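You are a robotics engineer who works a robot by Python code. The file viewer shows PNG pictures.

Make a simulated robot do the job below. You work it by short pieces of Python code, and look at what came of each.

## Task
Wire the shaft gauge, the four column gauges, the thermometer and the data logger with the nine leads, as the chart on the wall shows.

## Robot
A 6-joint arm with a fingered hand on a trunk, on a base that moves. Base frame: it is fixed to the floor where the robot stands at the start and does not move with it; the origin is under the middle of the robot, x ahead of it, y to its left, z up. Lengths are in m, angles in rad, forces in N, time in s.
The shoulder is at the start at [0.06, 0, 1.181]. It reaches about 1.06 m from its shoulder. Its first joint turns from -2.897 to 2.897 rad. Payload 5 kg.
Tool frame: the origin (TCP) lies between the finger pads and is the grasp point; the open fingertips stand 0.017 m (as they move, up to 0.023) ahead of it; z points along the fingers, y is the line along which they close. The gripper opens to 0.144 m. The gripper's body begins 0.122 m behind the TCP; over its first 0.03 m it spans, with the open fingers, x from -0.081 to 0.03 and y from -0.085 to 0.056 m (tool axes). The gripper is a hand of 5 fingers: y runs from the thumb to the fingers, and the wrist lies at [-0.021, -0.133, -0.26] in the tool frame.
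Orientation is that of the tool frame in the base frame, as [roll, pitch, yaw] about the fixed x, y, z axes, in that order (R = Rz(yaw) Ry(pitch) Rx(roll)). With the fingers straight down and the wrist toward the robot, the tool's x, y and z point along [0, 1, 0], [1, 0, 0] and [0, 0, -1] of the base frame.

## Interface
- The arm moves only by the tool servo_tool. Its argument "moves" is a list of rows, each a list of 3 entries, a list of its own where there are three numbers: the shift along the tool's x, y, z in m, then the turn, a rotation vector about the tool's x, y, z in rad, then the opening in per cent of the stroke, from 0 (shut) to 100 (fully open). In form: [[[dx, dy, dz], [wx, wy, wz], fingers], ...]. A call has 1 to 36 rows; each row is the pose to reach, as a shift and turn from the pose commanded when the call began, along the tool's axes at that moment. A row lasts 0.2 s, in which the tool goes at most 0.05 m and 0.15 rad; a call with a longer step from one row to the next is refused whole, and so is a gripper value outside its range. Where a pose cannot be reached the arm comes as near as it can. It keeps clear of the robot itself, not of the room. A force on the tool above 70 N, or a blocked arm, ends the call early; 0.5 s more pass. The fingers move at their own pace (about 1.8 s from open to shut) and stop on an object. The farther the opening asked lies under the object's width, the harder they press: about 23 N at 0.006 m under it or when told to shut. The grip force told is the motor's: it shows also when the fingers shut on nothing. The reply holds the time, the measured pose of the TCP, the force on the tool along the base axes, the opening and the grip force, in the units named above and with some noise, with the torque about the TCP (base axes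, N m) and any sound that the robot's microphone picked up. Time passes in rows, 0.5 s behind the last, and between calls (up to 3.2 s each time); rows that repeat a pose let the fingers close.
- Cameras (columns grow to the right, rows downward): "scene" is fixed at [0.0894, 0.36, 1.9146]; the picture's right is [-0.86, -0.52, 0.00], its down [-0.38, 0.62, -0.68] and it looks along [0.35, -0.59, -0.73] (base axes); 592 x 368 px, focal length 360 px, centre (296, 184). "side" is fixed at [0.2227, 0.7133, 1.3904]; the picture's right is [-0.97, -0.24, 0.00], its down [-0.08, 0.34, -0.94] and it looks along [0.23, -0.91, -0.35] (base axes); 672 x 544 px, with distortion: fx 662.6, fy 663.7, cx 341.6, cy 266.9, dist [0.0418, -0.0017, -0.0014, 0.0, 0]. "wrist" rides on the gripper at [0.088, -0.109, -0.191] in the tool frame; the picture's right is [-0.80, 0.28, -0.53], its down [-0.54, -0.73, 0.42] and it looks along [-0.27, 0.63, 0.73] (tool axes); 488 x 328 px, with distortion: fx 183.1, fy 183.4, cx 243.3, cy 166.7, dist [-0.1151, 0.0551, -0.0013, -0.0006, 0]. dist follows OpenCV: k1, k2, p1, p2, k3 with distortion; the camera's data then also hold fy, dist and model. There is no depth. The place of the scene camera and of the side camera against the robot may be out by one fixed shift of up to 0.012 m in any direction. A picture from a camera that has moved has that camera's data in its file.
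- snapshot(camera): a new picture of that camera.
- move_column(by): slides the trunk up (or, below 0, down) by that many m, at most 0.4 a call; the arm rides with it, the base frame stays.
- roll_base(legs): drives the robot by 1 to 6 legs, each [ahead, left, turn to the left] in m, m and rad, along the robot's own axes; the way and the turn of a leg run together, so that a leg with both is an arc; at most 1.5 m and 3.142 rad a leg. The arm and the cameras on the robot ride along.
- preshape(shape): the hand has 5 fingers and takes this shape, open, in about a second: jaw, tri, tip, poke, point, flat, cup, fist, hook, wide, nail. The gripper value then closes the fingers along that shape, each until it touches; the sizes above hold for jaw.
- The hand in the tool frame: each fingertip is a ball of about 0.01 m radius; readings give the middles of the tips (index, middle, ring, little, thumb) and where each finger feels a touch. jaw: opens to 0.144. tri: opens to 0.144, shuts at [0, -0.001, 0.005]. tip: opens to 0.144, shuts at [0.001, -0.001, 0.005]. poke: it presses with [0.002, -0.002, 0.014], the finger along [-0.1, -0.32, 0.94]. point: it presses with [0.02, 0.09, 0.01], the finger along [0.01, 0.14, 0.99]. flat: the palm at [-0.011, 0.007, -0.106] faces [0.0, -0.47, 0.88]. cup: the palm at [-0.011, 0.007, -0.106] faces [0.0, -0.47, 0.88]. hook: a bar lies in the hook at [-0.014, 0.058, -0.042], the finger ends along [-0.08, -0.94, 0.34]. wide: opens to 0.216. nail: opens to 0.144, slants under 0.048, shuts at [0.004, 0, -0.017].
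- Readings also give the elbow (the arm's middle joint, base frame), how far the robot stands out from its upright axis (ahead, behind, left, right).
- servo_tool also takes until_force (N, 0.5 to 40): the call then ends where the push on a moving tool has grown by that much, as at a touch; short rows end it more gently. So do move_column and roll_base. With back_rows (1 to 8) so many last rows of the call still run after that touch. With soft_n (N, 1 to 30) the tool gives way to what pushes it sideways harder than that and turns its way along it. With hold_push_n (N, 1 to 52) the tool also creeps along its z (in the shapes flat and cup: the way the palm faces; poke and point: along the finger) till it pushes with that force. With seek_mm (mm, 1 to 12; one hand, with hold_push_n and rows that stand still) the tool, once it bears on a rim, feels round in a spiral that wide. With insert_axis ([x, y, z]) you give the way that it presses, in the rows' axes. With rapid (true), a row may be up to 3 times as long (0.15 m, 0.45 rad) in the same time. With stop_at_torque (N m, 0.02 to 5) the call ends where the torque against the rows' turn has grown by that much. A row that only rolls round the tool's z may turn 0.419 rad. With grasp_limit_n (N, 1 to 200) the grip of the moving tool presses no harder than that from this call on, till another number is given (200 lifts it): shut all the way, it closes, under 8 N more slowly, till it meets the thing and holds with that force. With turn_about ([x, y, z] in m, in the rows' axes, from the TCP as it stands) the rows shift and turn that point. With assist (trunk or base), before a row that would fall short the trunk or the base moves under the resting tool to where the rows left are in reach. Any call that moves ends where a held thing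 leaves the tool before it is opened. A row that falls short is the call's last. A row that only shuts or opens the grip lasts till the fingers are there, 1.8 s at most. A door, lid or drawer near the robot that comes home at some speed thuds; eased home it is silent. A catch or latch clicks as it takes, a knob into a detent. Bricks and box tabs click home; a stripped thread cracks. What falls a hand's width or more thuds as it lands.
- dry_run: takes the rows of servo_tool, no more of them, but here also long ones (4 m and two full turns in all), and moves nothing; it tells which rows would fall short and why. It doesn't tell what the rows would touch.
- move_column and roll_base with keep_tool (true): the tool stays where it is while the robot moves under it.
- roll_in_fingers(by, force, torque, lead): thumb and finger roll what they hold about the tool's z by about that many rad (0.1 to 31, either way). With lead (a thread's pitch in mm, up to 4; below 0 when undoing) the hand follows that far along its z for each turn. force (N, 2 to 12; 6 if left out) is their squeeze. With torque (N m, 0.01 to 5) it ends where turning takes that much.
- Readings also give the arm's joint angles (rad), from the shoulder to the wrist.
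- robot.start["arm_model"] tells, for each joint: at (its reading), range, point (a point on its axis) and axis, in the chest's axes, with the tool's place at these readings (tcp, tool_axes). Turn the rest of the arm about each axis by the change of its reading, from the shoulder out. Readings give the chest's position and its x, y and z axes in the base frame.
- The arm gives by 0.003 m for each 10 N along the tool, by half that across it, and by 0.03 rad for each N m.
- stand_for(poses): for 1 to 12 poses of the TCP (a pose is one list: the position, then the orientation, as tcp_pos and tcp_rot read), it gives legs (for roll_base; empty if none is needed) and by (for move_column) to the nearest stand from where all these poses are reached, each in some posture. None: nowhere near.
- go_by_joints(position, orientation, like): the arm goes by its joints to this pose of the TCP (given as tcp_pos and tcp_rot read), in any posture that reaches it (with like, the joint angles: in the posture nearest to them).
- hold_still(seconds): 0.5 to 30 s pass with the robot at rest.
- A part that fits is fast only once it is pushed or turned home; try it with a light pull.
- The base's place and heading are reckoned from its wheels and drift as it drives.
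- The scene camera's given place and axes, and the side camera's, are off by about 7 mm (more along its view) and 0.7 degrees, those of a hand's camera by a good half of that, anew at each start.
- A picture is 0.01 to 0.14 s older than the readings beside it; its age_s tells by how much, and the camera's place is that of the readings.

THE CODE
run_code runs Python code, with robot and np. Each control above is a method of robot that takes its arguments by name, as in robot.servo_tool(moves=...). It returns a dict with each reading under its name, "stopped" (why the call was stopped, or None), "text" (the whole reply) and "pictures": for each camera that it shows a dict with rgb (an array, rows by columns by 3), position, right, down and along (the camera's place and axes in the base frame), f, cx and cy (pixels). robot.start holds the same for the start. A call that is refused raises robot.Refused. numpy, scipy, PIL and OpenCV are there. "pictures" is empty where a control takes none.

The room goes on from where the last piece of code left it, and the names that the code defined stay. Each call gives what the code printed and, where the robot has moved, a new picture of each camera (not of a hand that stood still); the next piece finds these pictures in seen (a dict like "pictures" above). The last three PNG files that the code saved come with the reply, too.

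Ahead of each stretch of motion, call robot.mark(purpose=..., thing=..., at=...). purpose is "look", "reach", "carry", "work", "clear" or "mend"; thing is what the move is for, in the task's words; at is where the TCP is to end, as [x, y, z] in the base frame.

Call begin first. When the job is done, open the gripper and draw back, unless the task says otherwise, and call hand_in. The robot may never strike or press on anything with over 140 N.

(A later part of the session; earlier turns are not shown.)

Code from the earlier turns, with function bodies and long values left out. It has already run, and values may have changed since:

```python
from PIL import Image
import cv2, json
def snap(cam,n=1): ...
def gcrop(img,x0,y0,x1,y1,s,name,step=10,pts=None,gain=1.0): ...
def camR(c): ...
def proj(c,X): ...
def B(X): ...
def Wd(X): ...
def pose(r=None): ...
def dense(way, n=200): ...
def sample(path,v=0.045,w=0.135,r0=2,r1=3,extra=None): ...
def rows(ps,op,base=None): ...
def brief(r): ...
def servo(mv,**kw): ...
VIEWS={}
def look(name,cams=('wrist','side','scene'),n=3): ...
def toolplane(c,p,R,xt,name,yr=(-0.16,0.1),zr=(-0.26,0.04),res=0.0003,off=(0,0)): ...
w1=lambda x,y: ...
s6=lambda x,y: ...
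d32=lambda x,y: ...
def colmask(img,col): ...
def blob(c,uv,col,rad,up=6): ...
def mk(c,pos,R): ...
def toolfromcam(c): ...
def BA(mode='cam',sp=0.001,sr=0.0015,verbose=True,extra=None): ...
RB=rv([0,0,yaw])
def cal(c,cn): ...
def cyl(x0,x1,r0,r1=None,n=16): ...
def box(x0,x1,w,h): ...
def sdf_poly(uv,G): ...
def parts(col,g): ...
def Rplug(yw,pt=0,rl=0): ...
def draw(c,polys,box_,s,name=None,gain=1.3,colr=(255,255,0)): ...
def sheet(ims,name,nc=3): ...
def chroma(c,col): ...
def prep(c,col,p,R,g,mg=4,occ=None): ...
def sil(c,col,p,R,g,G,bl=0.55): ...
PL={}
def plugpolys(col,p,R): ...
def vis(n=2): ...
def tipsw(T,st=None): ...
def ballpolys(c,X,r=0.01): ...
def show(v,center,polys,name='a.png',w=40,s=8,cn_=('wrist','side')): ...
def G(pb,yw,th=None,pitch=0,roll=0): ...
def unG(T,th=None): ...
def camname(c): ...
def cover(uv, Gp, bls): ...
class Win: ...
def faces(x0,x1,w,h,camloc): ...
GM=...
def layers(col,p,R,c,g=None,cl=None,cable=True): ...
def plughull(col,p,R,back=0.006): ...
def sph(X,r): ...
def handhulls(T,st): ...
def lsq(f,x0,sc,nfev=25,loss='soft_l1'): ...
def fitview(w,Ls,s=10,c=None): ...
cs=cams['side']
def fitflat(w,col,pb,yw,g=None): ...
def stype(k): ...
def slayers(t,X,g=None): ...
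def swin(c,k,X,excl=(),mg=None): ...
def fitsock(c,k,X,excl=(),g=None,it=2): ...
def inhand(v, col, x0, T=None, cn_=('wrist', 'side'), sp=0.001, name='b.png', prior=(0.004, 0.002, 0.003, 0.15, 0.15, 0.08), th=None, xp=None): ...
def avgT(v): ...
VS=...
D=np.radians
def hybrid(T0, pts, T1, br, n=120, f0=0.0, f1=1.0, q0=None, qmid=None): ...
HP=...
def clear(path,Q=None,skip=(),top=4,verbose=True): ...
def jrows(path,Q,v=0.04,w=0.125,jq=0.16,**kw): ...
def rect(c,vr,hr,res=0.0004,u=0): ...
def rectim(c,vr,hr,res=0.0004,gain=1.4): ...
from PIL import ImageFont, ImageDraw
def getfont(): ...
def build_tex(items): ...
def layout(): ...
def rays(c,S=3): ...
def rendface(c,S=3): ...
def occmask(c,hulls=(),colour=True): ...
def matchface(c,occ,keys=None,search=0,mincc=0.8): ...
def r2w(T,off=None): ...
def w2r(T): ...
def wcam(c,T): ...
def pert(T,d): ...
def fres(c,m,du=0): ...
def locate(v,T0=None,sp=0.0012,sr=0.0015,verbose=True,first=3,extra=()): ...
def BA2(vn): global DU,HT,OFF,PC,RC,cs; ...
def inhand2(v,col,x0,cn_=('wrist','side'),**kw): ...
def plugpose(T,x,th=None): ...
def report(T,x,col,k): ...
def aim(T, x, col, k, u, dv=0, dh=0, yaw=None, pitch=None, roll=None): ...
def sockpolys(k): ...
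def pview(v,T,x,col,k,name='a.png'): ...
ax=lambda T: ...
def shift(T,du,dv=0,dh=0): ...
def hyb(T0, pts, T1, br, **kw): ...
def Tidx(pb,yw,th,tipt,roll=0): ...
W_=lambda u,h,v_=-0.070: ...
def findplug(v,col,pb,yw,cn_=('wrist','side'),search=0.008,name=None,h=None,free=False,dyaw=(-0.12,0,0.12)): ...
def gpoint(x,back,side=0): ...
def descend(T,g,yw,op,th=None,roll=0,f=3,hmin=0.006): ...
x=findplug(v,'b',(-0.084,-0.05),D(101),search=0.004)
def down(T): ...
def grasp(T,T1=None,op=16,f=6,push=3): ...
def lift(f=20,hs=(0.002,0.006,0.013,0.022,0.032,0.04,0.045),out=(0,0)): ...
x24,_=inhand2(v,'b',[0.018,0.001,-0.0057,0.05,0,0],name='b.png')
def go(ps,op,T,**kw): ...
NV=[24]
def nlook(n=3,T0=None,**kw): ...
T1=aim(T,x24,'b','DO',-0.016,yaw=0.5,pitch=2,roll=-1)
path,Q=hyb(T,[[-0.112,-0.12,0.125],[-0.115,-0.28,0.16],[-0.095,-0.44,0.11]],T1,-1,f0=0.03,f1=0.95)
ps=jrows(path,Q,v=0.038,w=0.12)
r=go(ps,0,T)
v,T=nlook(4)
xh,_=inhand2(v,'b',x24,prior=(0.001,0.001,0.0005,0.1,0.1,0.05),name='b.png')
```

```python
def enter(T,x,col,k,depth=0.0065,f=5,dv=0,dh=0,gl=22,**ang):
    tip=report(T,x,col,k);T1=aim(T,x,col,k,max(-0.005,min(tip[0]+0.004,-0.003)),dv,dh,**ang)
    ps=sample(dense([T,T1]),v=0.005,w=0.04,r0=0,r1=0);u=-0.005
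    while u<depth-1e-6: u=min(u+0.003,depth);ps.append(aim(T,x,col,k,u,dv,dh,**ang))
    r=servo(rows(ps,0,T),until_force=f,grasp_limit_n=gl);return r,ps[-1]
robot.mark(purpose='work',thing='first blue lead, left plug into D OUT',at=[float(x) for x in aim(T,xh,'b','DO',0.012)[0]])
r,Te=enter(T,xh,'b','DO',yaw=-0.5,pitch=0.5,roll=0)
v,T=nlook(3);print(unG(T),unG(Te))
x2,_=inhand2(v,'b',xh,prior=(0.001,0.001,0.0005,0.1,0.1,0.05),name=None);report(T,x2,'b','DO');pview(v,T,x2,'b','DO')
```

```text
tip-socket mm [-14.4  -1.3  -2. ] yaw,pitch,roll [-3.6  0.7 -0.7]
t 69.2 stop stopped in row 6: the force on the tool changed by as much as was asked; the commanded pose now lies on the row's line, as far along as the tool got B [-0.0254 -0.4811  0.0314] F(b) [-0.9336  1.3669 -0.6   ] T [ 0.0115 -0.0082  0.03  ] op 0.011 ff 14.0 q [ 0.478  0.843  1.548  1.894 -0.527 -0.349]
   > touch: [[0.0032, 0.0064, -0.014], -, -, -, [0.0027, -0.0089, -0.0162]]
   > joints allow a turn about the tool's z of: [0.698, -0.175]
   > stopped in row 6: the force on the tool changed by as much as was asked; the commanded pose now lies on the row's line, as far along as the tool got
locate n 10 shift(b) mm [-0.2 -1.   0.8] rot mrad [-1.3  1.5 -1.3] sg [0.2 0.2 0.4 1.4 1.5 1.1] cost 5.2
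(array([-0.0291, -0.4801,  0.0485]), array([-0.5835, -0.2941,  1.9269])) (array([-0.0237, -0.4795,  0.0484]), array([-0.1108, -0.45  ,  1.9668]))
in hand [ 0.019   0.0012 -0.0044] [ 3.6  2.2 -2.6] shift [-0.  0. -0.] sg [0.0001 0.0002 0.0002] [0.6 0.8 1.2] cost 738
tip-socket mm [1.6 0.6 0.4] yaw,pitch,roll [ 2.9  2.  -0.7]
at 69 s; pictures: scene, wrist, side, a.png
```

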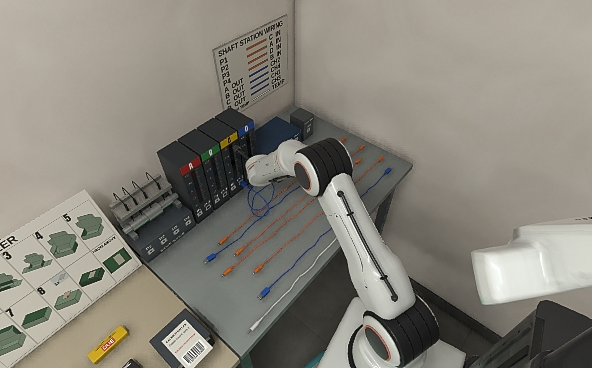

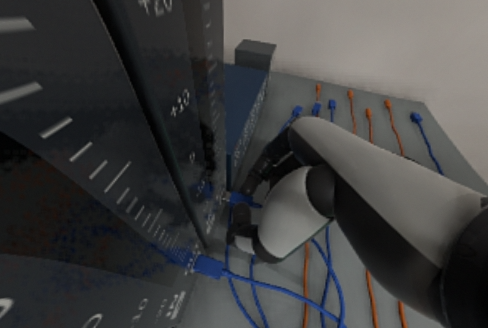

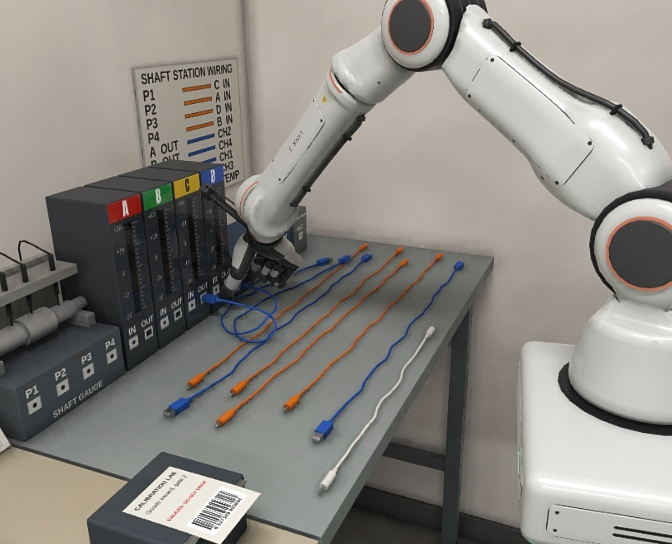

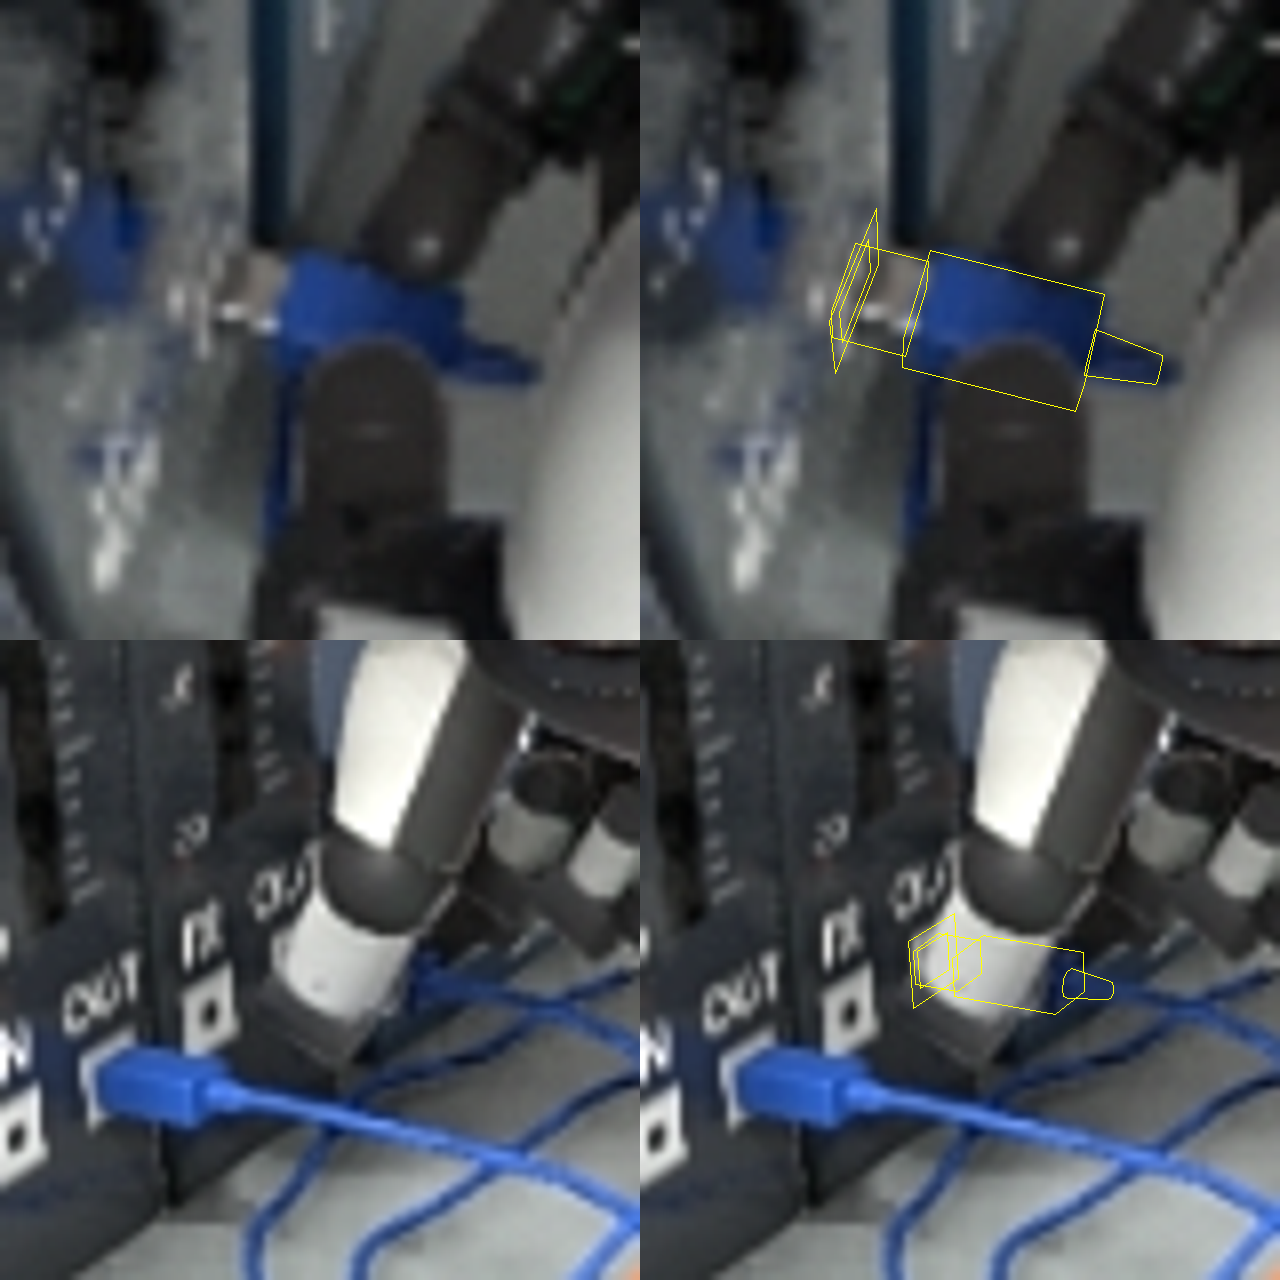

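```python
ps=[shift(T,*d) for d in ((0,0.0016,0),(0.002,0.0018,0),(0.004,0.002,0),(0.006,0.0022,0))]
r=servo(rows(ps,0,T),until_force=6,grasp_limit_n=22)
v,T=nlook(3);print(unG(T))
x2,_=inhand2(v,'b',x2,prior=(0.001,0.001,0.0005,0.1,0.1,0.05),name=None);report(T,x2,'b','DO');pview(v,T,x2,'b','DO')
```

```text
t 70.8 stop stopped in row 4: the force on the tool changed by as much as was asked; the commanded pose now lies on the row's line, as far along as the tool got B [-0.0233 -0.4802  0.0317] F(b) [-0.875  -1.4609 -0.1   ] T [-0.033  -0.0459 -0.06  ] op 0.0102 ff 21.9 q [ 0.473  0.845  1.543  1.902 -0.534 -0.351]
   > touch: [[0.0007, 0.007, -0.0118], -, -, -, [0.0022, -0.0097, -0.0148]]
   > joints allow a turn about the tool's z of: [0.698, -0.175]
   > stopped in row 4: the force on the tool changed by as much as was asked; the commanded pose now lies on the row's line, as far along as the tool got
locate n 12 shift(b) mm [ 0.3 -0.5  0.4] rot mrad [-0.8  1.4 -0.1] sg [0.1 0.1 0.3 1.3 1.3 0.9] cost 5.6
(array([-0.0271, -0.4785,  0.049 ]), array([-0.6194, -0.3784,  1.8731]))
in hand [ 0.0184  0.0008 -0.0043] [ 1.8  1.7 -2.4] shift [ 0. -0.  0.] sg [0.0001 0.0002 0.0002] [0.6 0.8 1. ] cost 586
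tip-socket mm [3.1 1.4 0.8] yaw,pitch,roll [ 1.1  1.4 -0.5]
at 71 s; pictures: scene, wrist, side, a.png
```

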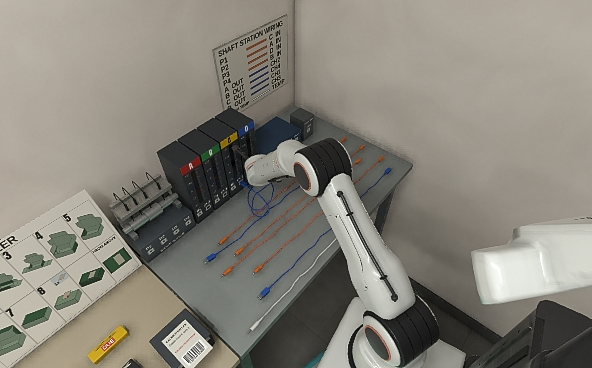

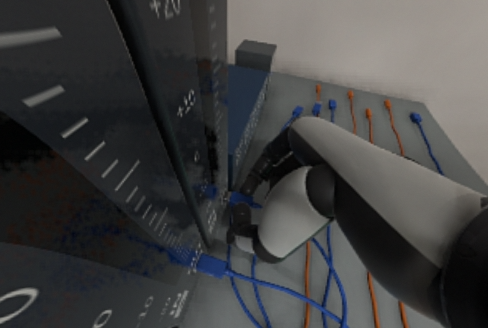

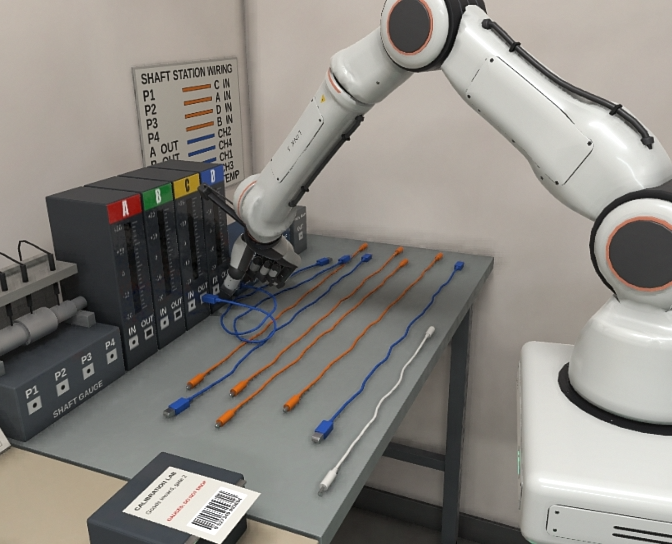

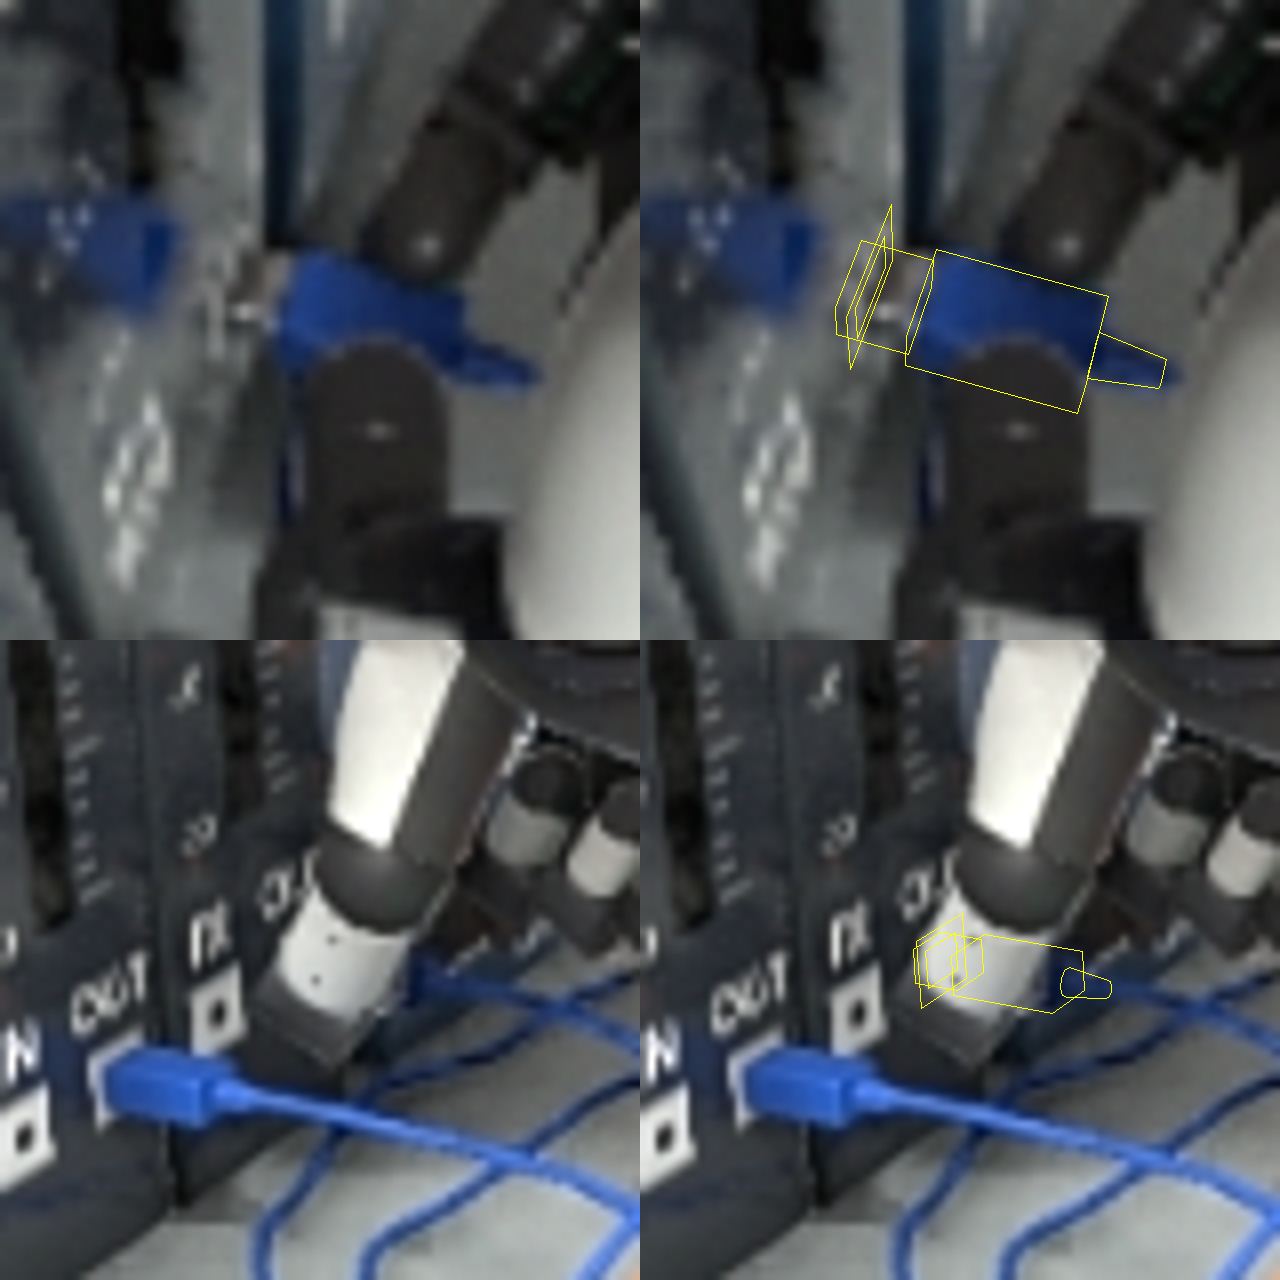

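```python
ps=[shift(T,*d) for d in ((0.002,-0.0004,-0.0002),(0.005,0.0003,-0.0002),(0.008,0.001,-0.0002),(0.011,0.0015,-0.0002),(0.013,0.002,-0.0002),(0.013,0.002,-0.0002),(0.013,0.002,-0.0002))]
r=servo(rows(ps,0,T));print(r['fingertips'][0],r['fingertips'][4])
v,T=nlook(3);print(unG(T))
x2,_=inhand2(v,'b',x2,prior=(0.002,0.001,0.0005,0.1,0.1,0.05),name=None);report(T,x2,'b','DO');pview(v,T,x2,'b','DO')
```

```text
t 72.2 stop None B [-0.0152 -0.479   0.031 ] F(b) [-14.412   -4.1886   1.2   ] T [-0.0333 -0.1676 -0.04  ] op 0.0109 ff 22.6 q [ 0.468  0.864  1.506  1.941 -0.543 -0.389]
   > mean force: [-14.91, -1.94, 0.71]
   > touch: [[0.0012, 0.0083, -0.0111], -, -, -, [-0.0001, -0.0081, -0.0154]]
   > joints allow a turn about the tool's z of: [0.524, -0.175]
[0.0042, 0.0157, -0.0159] [0.0025, -0.0167, -0.0194]
locate n 8 shift(b) mm [-0.9 -1.2  0.8] rot mrad [-0.3  1.4 -0.2] sg [0.2 0.2 0.4 1.3 1.4 1.1] cost 5.4
(array([-0.0195, -0.4786,  0.0489]), array([-0.4325, -0.4787,  1.8217]))
in hand [ 0.0154 -0.0021 -0.0044] [-2.8  0.9 -1.1] shift [-0.  0. -0.] sg [0.0001 0.0002 0.0002] [0.6 0.6 1.6] cost 711
tip-socket mm [ 7.6 -2.4  0.3] yaw,pitch,roll [-3.3  0.3  0.7]
at 72 s; pictures: scene, wrist, side, a.png
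```

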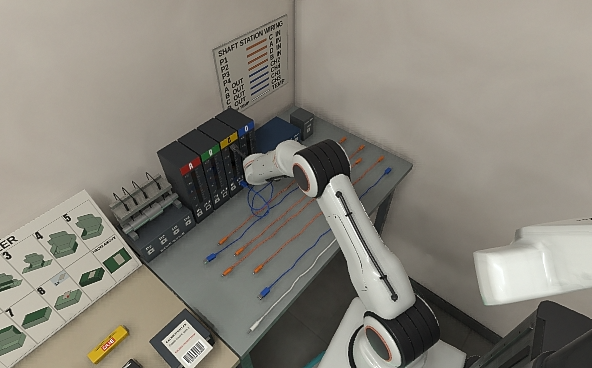

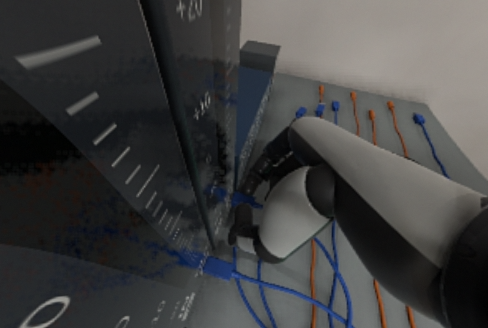

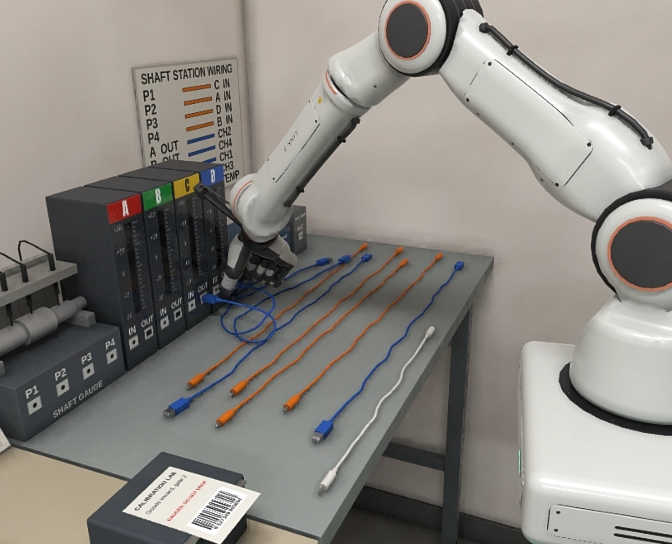

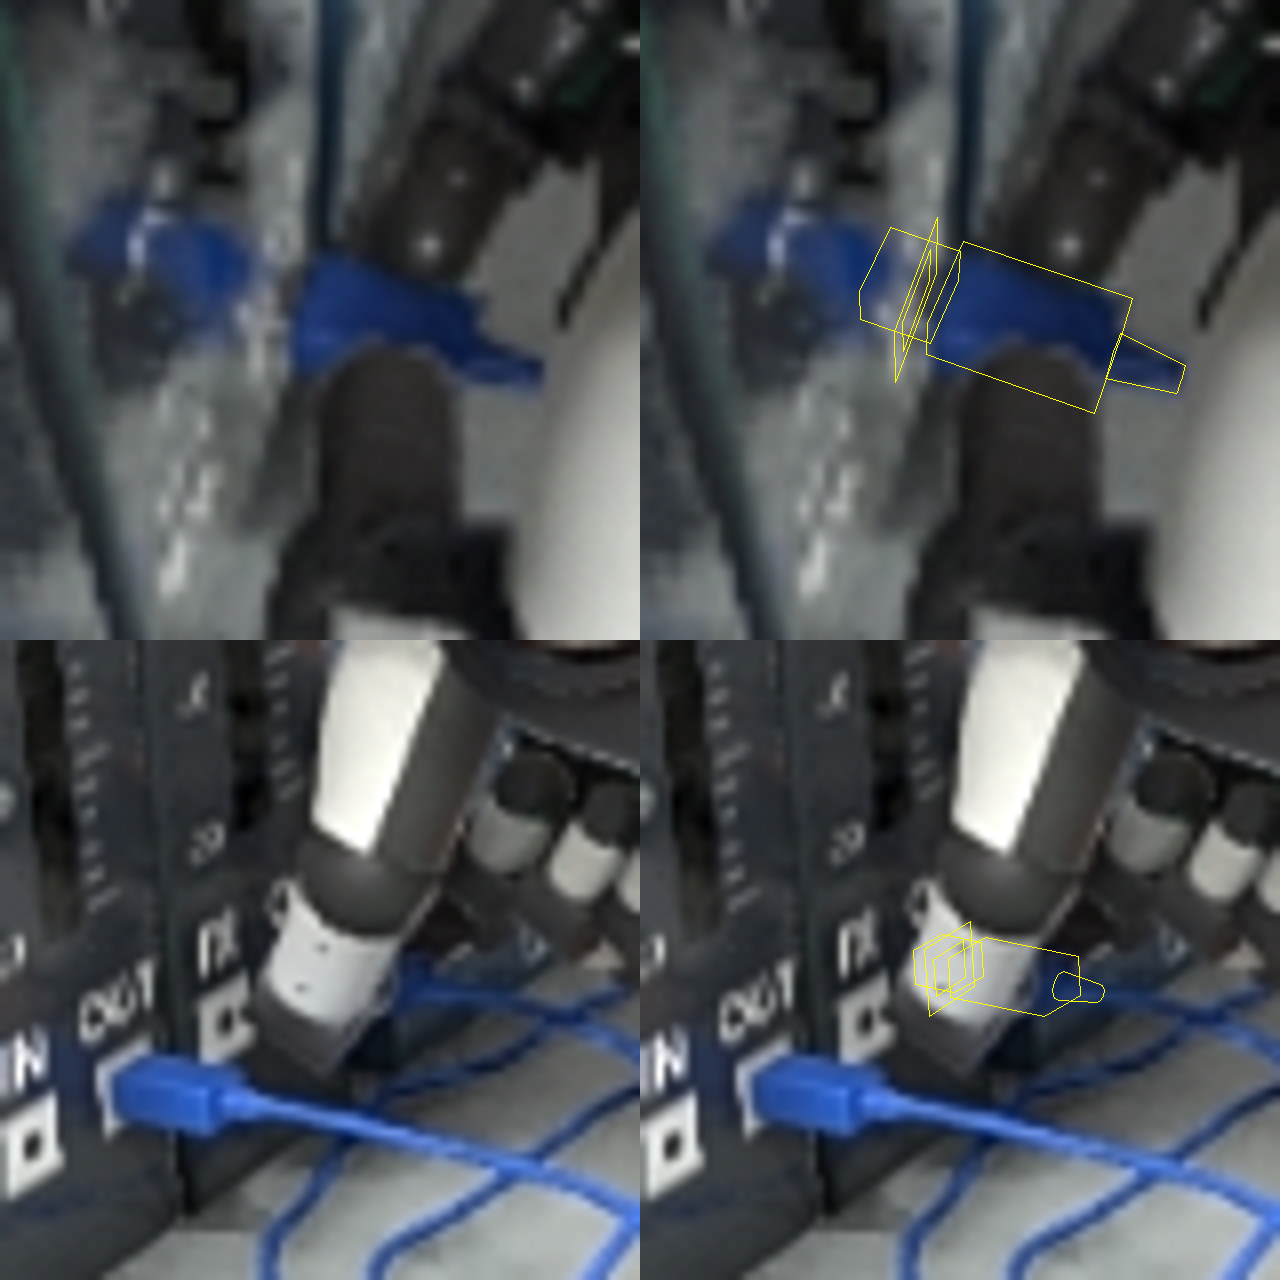

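```python
ps=[shift(T,*d) for d in ((0,-0.0012,0.0002),(0.001,-0.002,0.0003),(0.0025,-0.002,0.0003),(0.003,-0.002,0.0003),(0.003,-0.002,0.0003))]
r=servo(rows(ps,0,T));print(r['fingertips'][0],r['fingertips'][4])
v,T=nlook(3);print(unG(T))
x2,_=inhand2(v,'b',[0.016,0,-0.0044,0,0,0],prior=(0.002,0.001,0.0005,0.05,0.05,0.05),name=None);report(T,x2,'b','DO');pview(v,T,x2,'b','DO')
```

```text
t 73.6 stop None B [-0.0123 -0.4803  0.0328] F(b) [-14.678    1.1386   2.    ] T [-0.0136 -0.1644 -0.05  ] op 0.0109 ff 21.8 q [ 0.469  0.873  1.489  1.957 -0.541 -0.408]
   > touch: [[0.0007, 0.0073, -0.0122], -, -, -, [0.0, -0.009, -0.0136]]
   > joints allow a turn about the tool's z of: [0.524, -0.175]
   > heard: snap
[0.0042, 0.0157, -0.0159] [0.0025, -0.0167, -0.0194]
locate n 7 shift(b) mm [-0.1 -0.6  0.3] rot mrad [-0.2  1.5 -0.6] sg [0.2 0.2 0.5 1.3 1.7 1.1] cost 4.0
(array([-0.0155, -0.4791,  0.0486]), array([-0.3965, -0.422 ,  1.9411]))
in hand [ 0.0156 -0.0006 -0.0044] [-0.2  0.5  2.6] shift [-0.  0. -0.] sg [0.0002 0.0002 0.0002] [0.5 0.6 2.1] cost 543
tip-socket mm [11.9 -0.8  0.1] yaw,pitch,roll [-0.6  0.1  4.5]
at 74 s; pictures: scene, wrist, side, a.png
```

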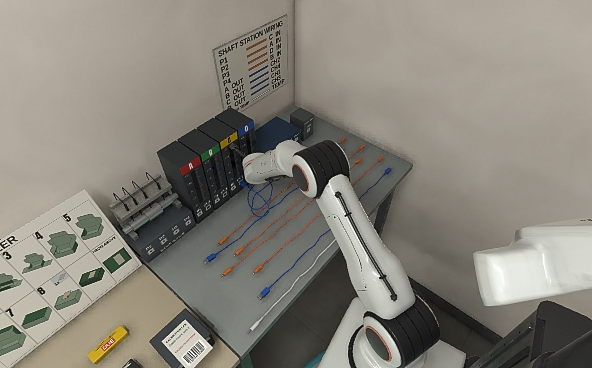

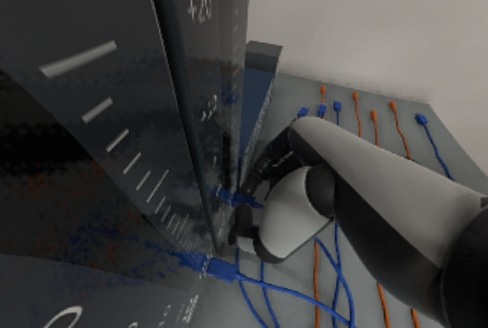

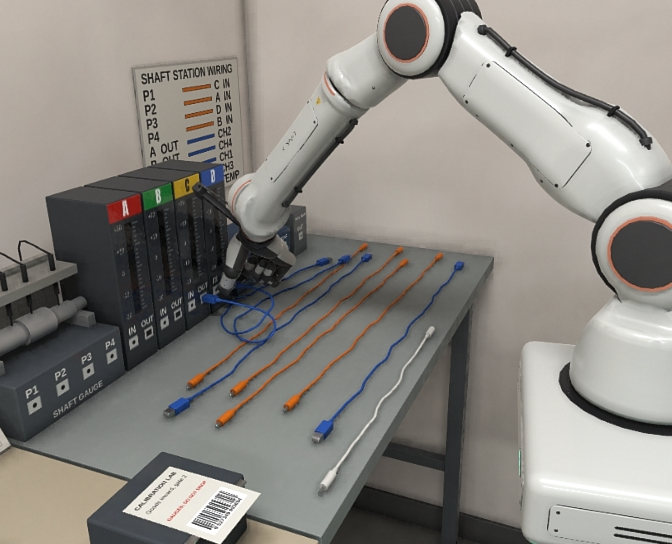

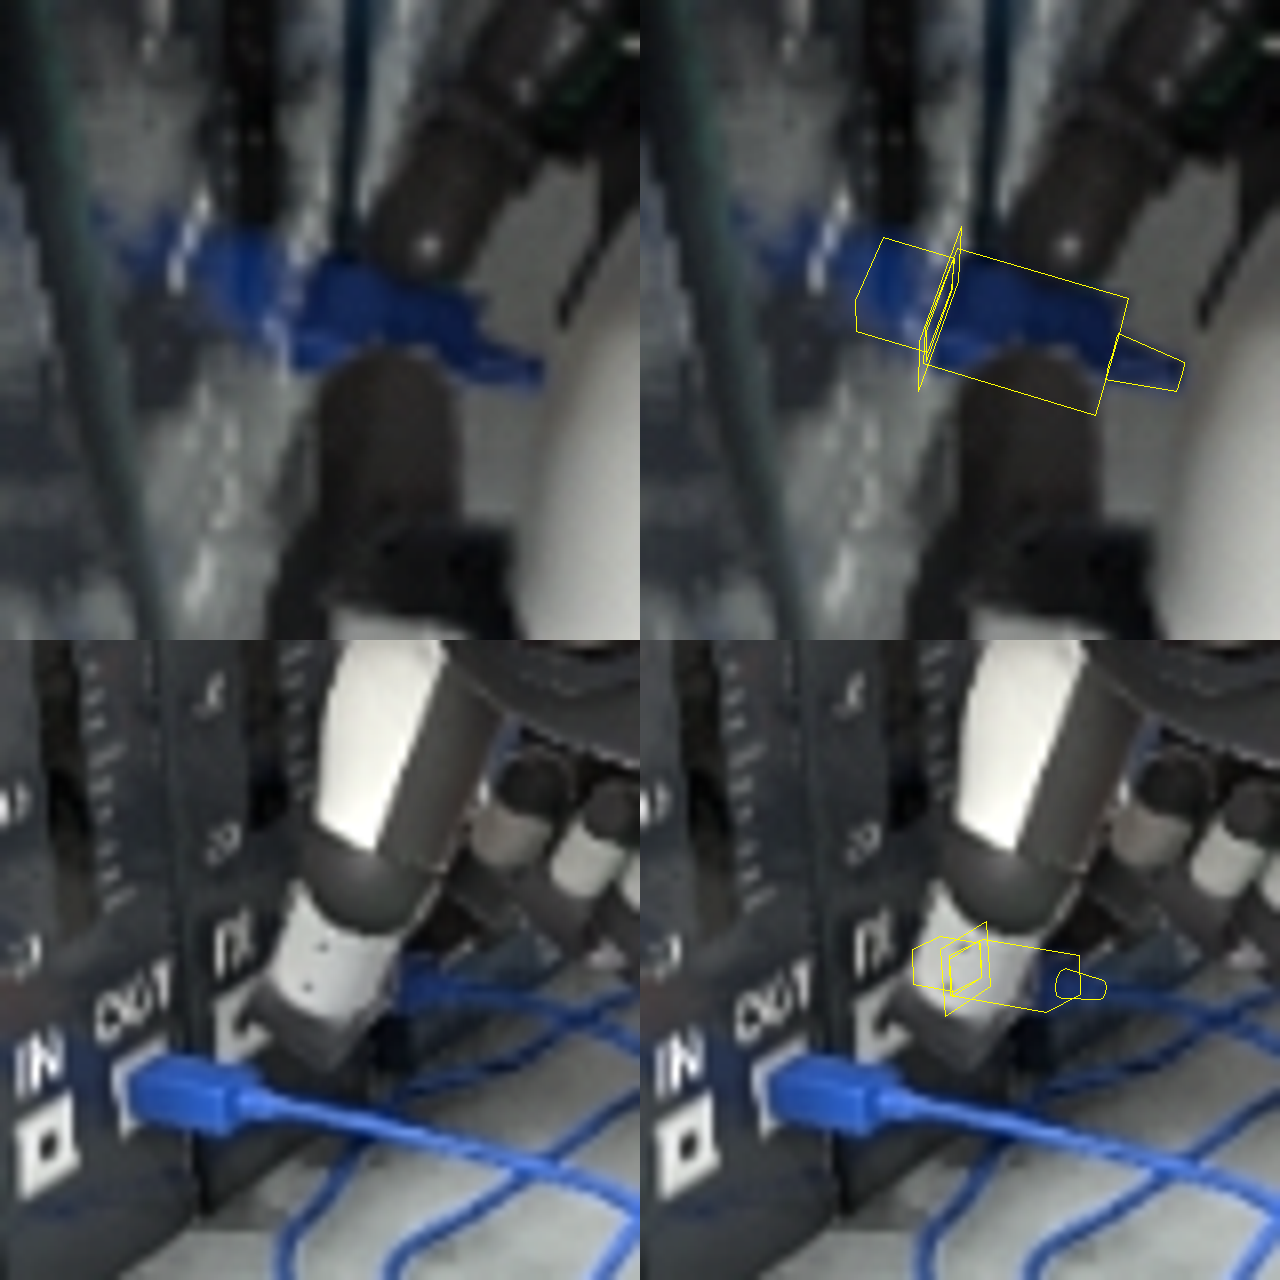

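```python
def pull(T,back=0.010,dv=0,dh=0):
    ps=[shift(T,-back*a,dv*a,dh*a) for a in (0.4,0.75,1,1,1)]
    r=servo(rows(ps,0,T));return (np.array(r['force'])@RB)[0]
F=pull(T,0.0105,0,0);print('pull',F)
items=[]
for k in ('L3','L5','L6','L7'):
    y=PL[k];pb=np.r_[y[0],y[1]+0.001,0.005];items.append((Win(cs,plughull('o',Wd(pb),Rplug(y[3])),3),pb,y[3]))
for vw,k in (('v20','L3'),('v24','L3'),('v23','L3'),('v6','L5'),('v6','L6'),('v20','L5')):
    v=VIEWS[vw];c=wcam(v['wrist'],v['T']);y=PL[k];pb=np.r_[y[0],y[1]+0.001,0.005]
    items.append((Win(c,plughull('o',Wd(pb),Rplug(y[3])),4,handhulls(v['T'],v['st'])),pb,y[3]))
for it in range(3):
    items=[(w,)+fitflat(w,'o',pb,yw)[:2] for w,pb,yw in items]
    gg=lambda x:np.array([x[0],x[1],x[1],x[2],x[3],x[3]])
    f=lambda x:np.concatenate([w.res(layers('o',Wd(pb+[0,x[4],0]),Rplug(yw),w.c,gg(x),cl=(w.c['position']-Wd(pb))@Rplug(yw))) for w,pb,yw in items])
    x,sg,cost=lsq(f,np.r_[GM['o'][[0,1,3,4]],0],[0.001]*5);GM['o']=gg(x);print(x,cost)
items=[(w,)+fitflat(w,'o',pb,yw)[:2] for w,pb,yw in items]
for w,pb,yw in items: print(pb,np.degrees(yw))
sheet([fitview(w,layers('o',Wd(pb),Rplug(yw),w.c),6) for w,pb,yw in items],'a.png',2)
```

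```text
t 74.7 stop None B [-0.0147 -0.479   0.0311] F(b) [ 6.523  -1.4632 -1.4   ] T [-0.0015  0.0707  0.09  ] op 0.0096 ff 21.9 q [ 0.471  0.859  1.513  1.929 -0.532 -0.387]
   > mean force: [5.31, -2.62, -1.01]
   > touch: [[0.0036, 0.0074, -0.0125], -, -, -, [0.003, -0.0085, -0.0153]]
   > joints allow a turn about the tool's z of: [0.524, -0.175]
pull 6.522961848906442
[0.0281 0.0121 0.0091 0.0057 0.0001] 2602.2939907960645
[0.0281 0.0121 0.0091 0.0057 0.    ] 2600.786752913922
[0.0281 0.0121 0.0091 0.0057 0.    ] 2600.6827466115087
[-0.1238 -0.1746  0.005 ] 91.27611507548312
[-0.1964 -0.1813  0.005 ] 89.13551443028115
[-0.2214 -0.1047  0.005 ] 88.33617788488617
[-0.2906 -0.175   0.005 ] 88.61617632604442
[-0.1223 -0.1766  0.005 ] 88.8525318871997
[-0.1222 -0.1766  0.005 ] 89.07280209577168
[-0.1224 -0.1764  0.005 ] 89.30094156664498
[-0.196  -0.1832  0.005 ] 88.03035457499462
[-0.2206 -0.1062  0.005 ] 86.61020726638083
[-0.1959 -0.1832  0.005 ] 87.90985132036509
at 75 s; pictures: scene, wrist, side, a.png
```

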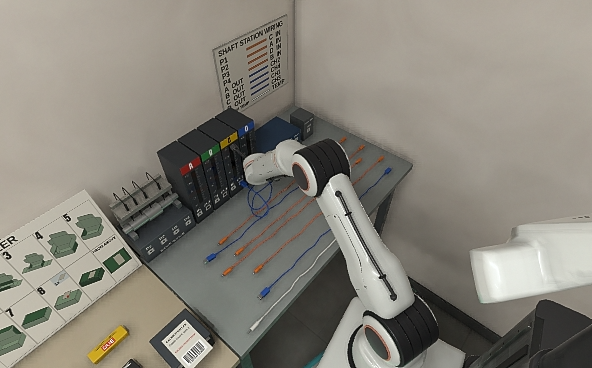

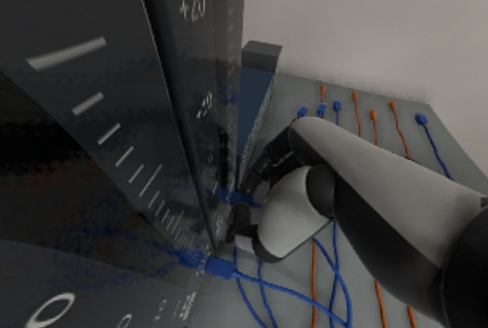

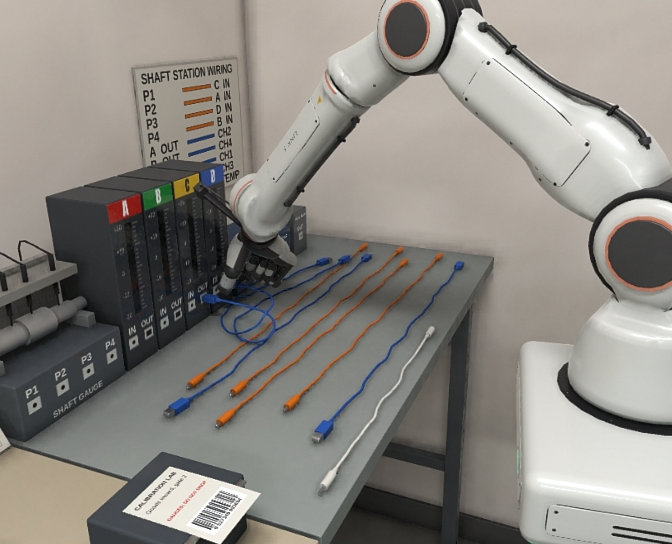

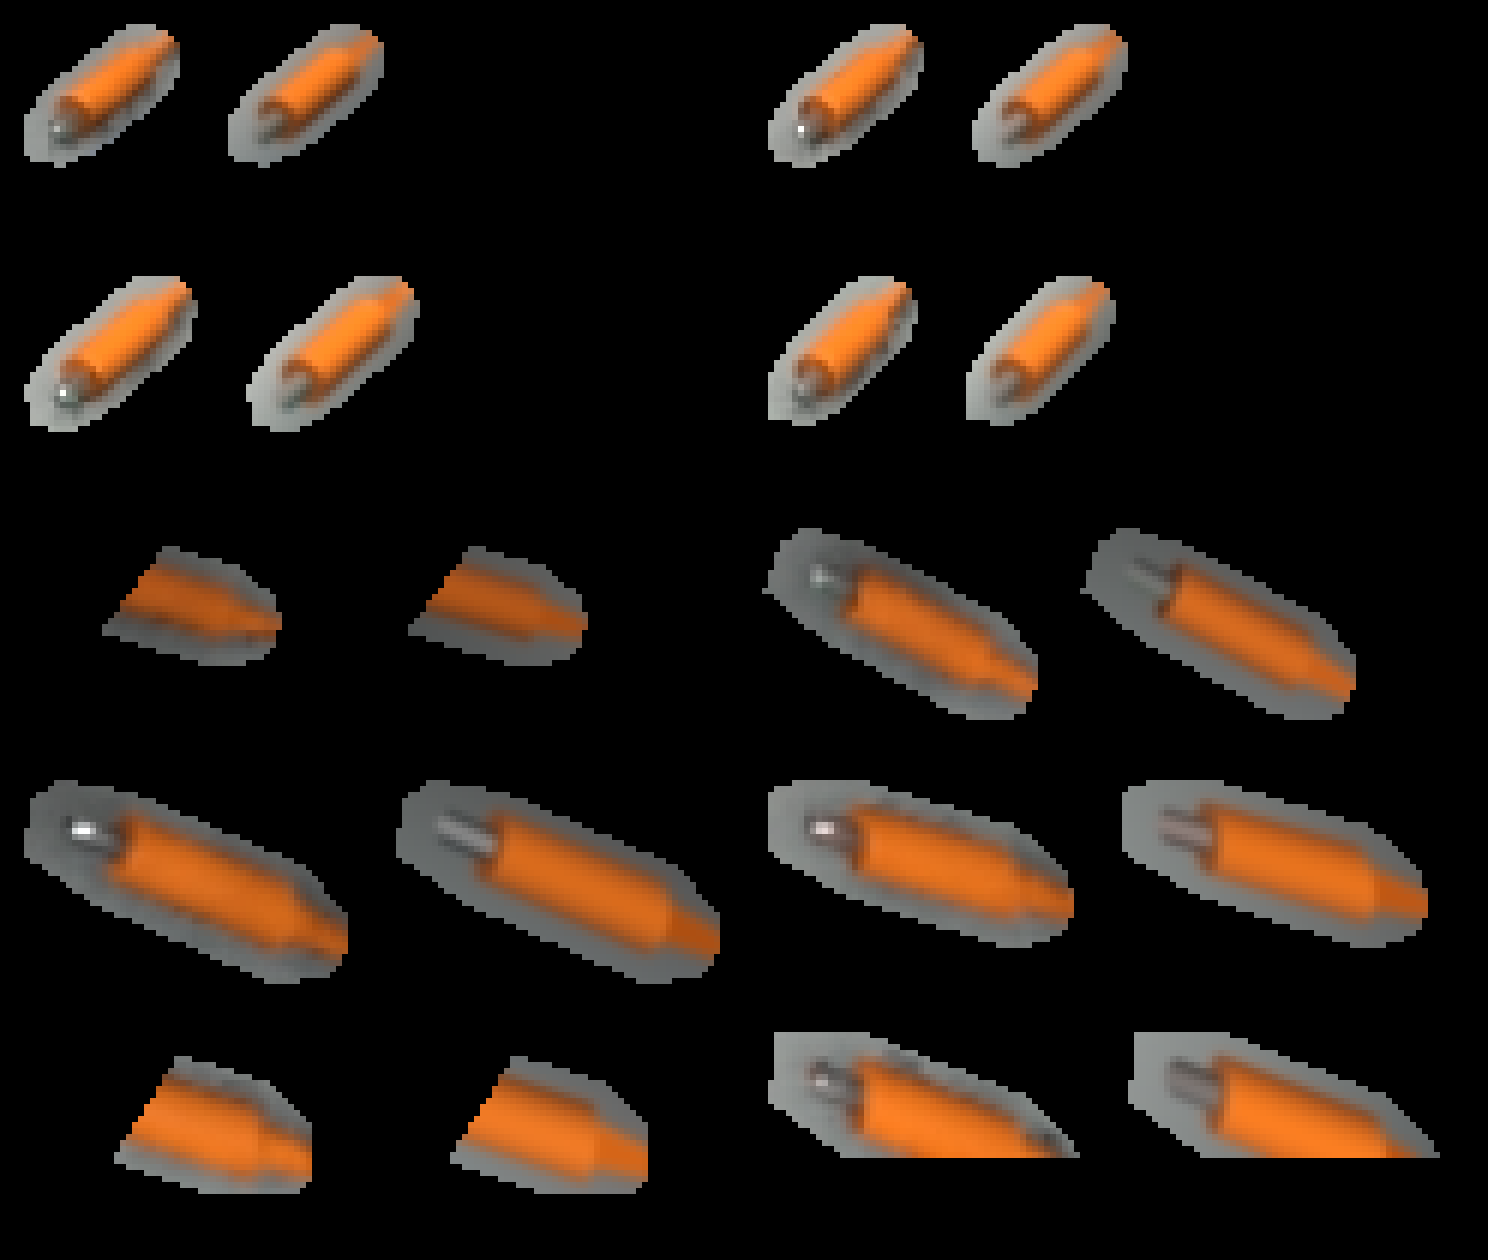

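```python
ims=[]
for k,bx in (('v12',(200,245,300,320)),('v25',(215,225,315,300)),('v24',(75,320,175,395))):
    v=VIEWS[k];T_=v['T'];c=cs
    pol=[ballpolys(c,T_[0]+T_[1]@np.array(HP[n][0]),HP[n][1]) for n in ('mid','mid2','ring','ring2','lit','lit2','dip','ip','pip')]
    ims+= [draw(mk(v['side'],cs['position'],camR(cs)),[],bx,7,gain=1.9),draw(mk(v['side'],cs['position'],camR(cs)),pol,bx,7,gain=1.9)]
sheet(ims,'a.png',2)
def top(c,ur,vr,res=0.0004,h=0.002,name=None,gain=1.4,marks=()):
    us=np.arange(ur[1],ur[0],-res);vs=np.arange(vr[0],vr[1],-res);U,V=np.meshgrid(us,vs,indexing='ij');X=Wd(np.c_[U.ravel(),V.ravel(),np.full(U.size,h)])
    uv=proj(c,X);Zc=(X-c['position'])@camR(c);uv[(Zc[:,2]<0.01)|(np.hypot(Zc[:,0],Zc[:,1])>1.9*Zc[:,2])]=-9;uv=uv.astype(np.float32).reshape(U.shape+(2,))
    I=Image.fromarray(np.clip(cv2.remap(c['rgb'],uv[...,0],uv[...,1],cv2.INTER_CUBIC)*float(gain),0,255).astype(np.uint8));d=ImageDraw.Draw(I);st=0.02 if res<0.0006 else 0.05
    for u in np.arange(np.ceil(ur[0]/st)*st,ur[1],st):
        y=(ur[1]-u)/res;d.text((2,y-5),'%.2f'%u,fill=(255,255,0))
        for vv in np.arange(np.floor(vr[0]/st)*st,vr[1],-st): x=(vr[0]-vv)/res;d.ellipse([x-1,y-1,x+1,y+1],fill=(255,255,0))
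    for vv in np.arange(np.floor(vr[0]/st)*st,vr[1],-st): d.text(((vr[0]-vv)/res-12,2),'%.2f'%vv,fill=(255,255,0))
    for (u,vv,r_) in marks: x=(vr[0]-vv)/res;y=(ur[1]-u)/res;q=r_/res;d.ellipse([x-q,y-q,x+q,y+q],outline=(255,0,0))
    if name: I.save(name)
    return I
sd_=cal(snap('side',3),'side')
top(sd_,(-0.32,0.0),(-0.04,-0.56),0.0004,name='b.png');
```

```text
at 75 s; pictures: a.png, b.png
```

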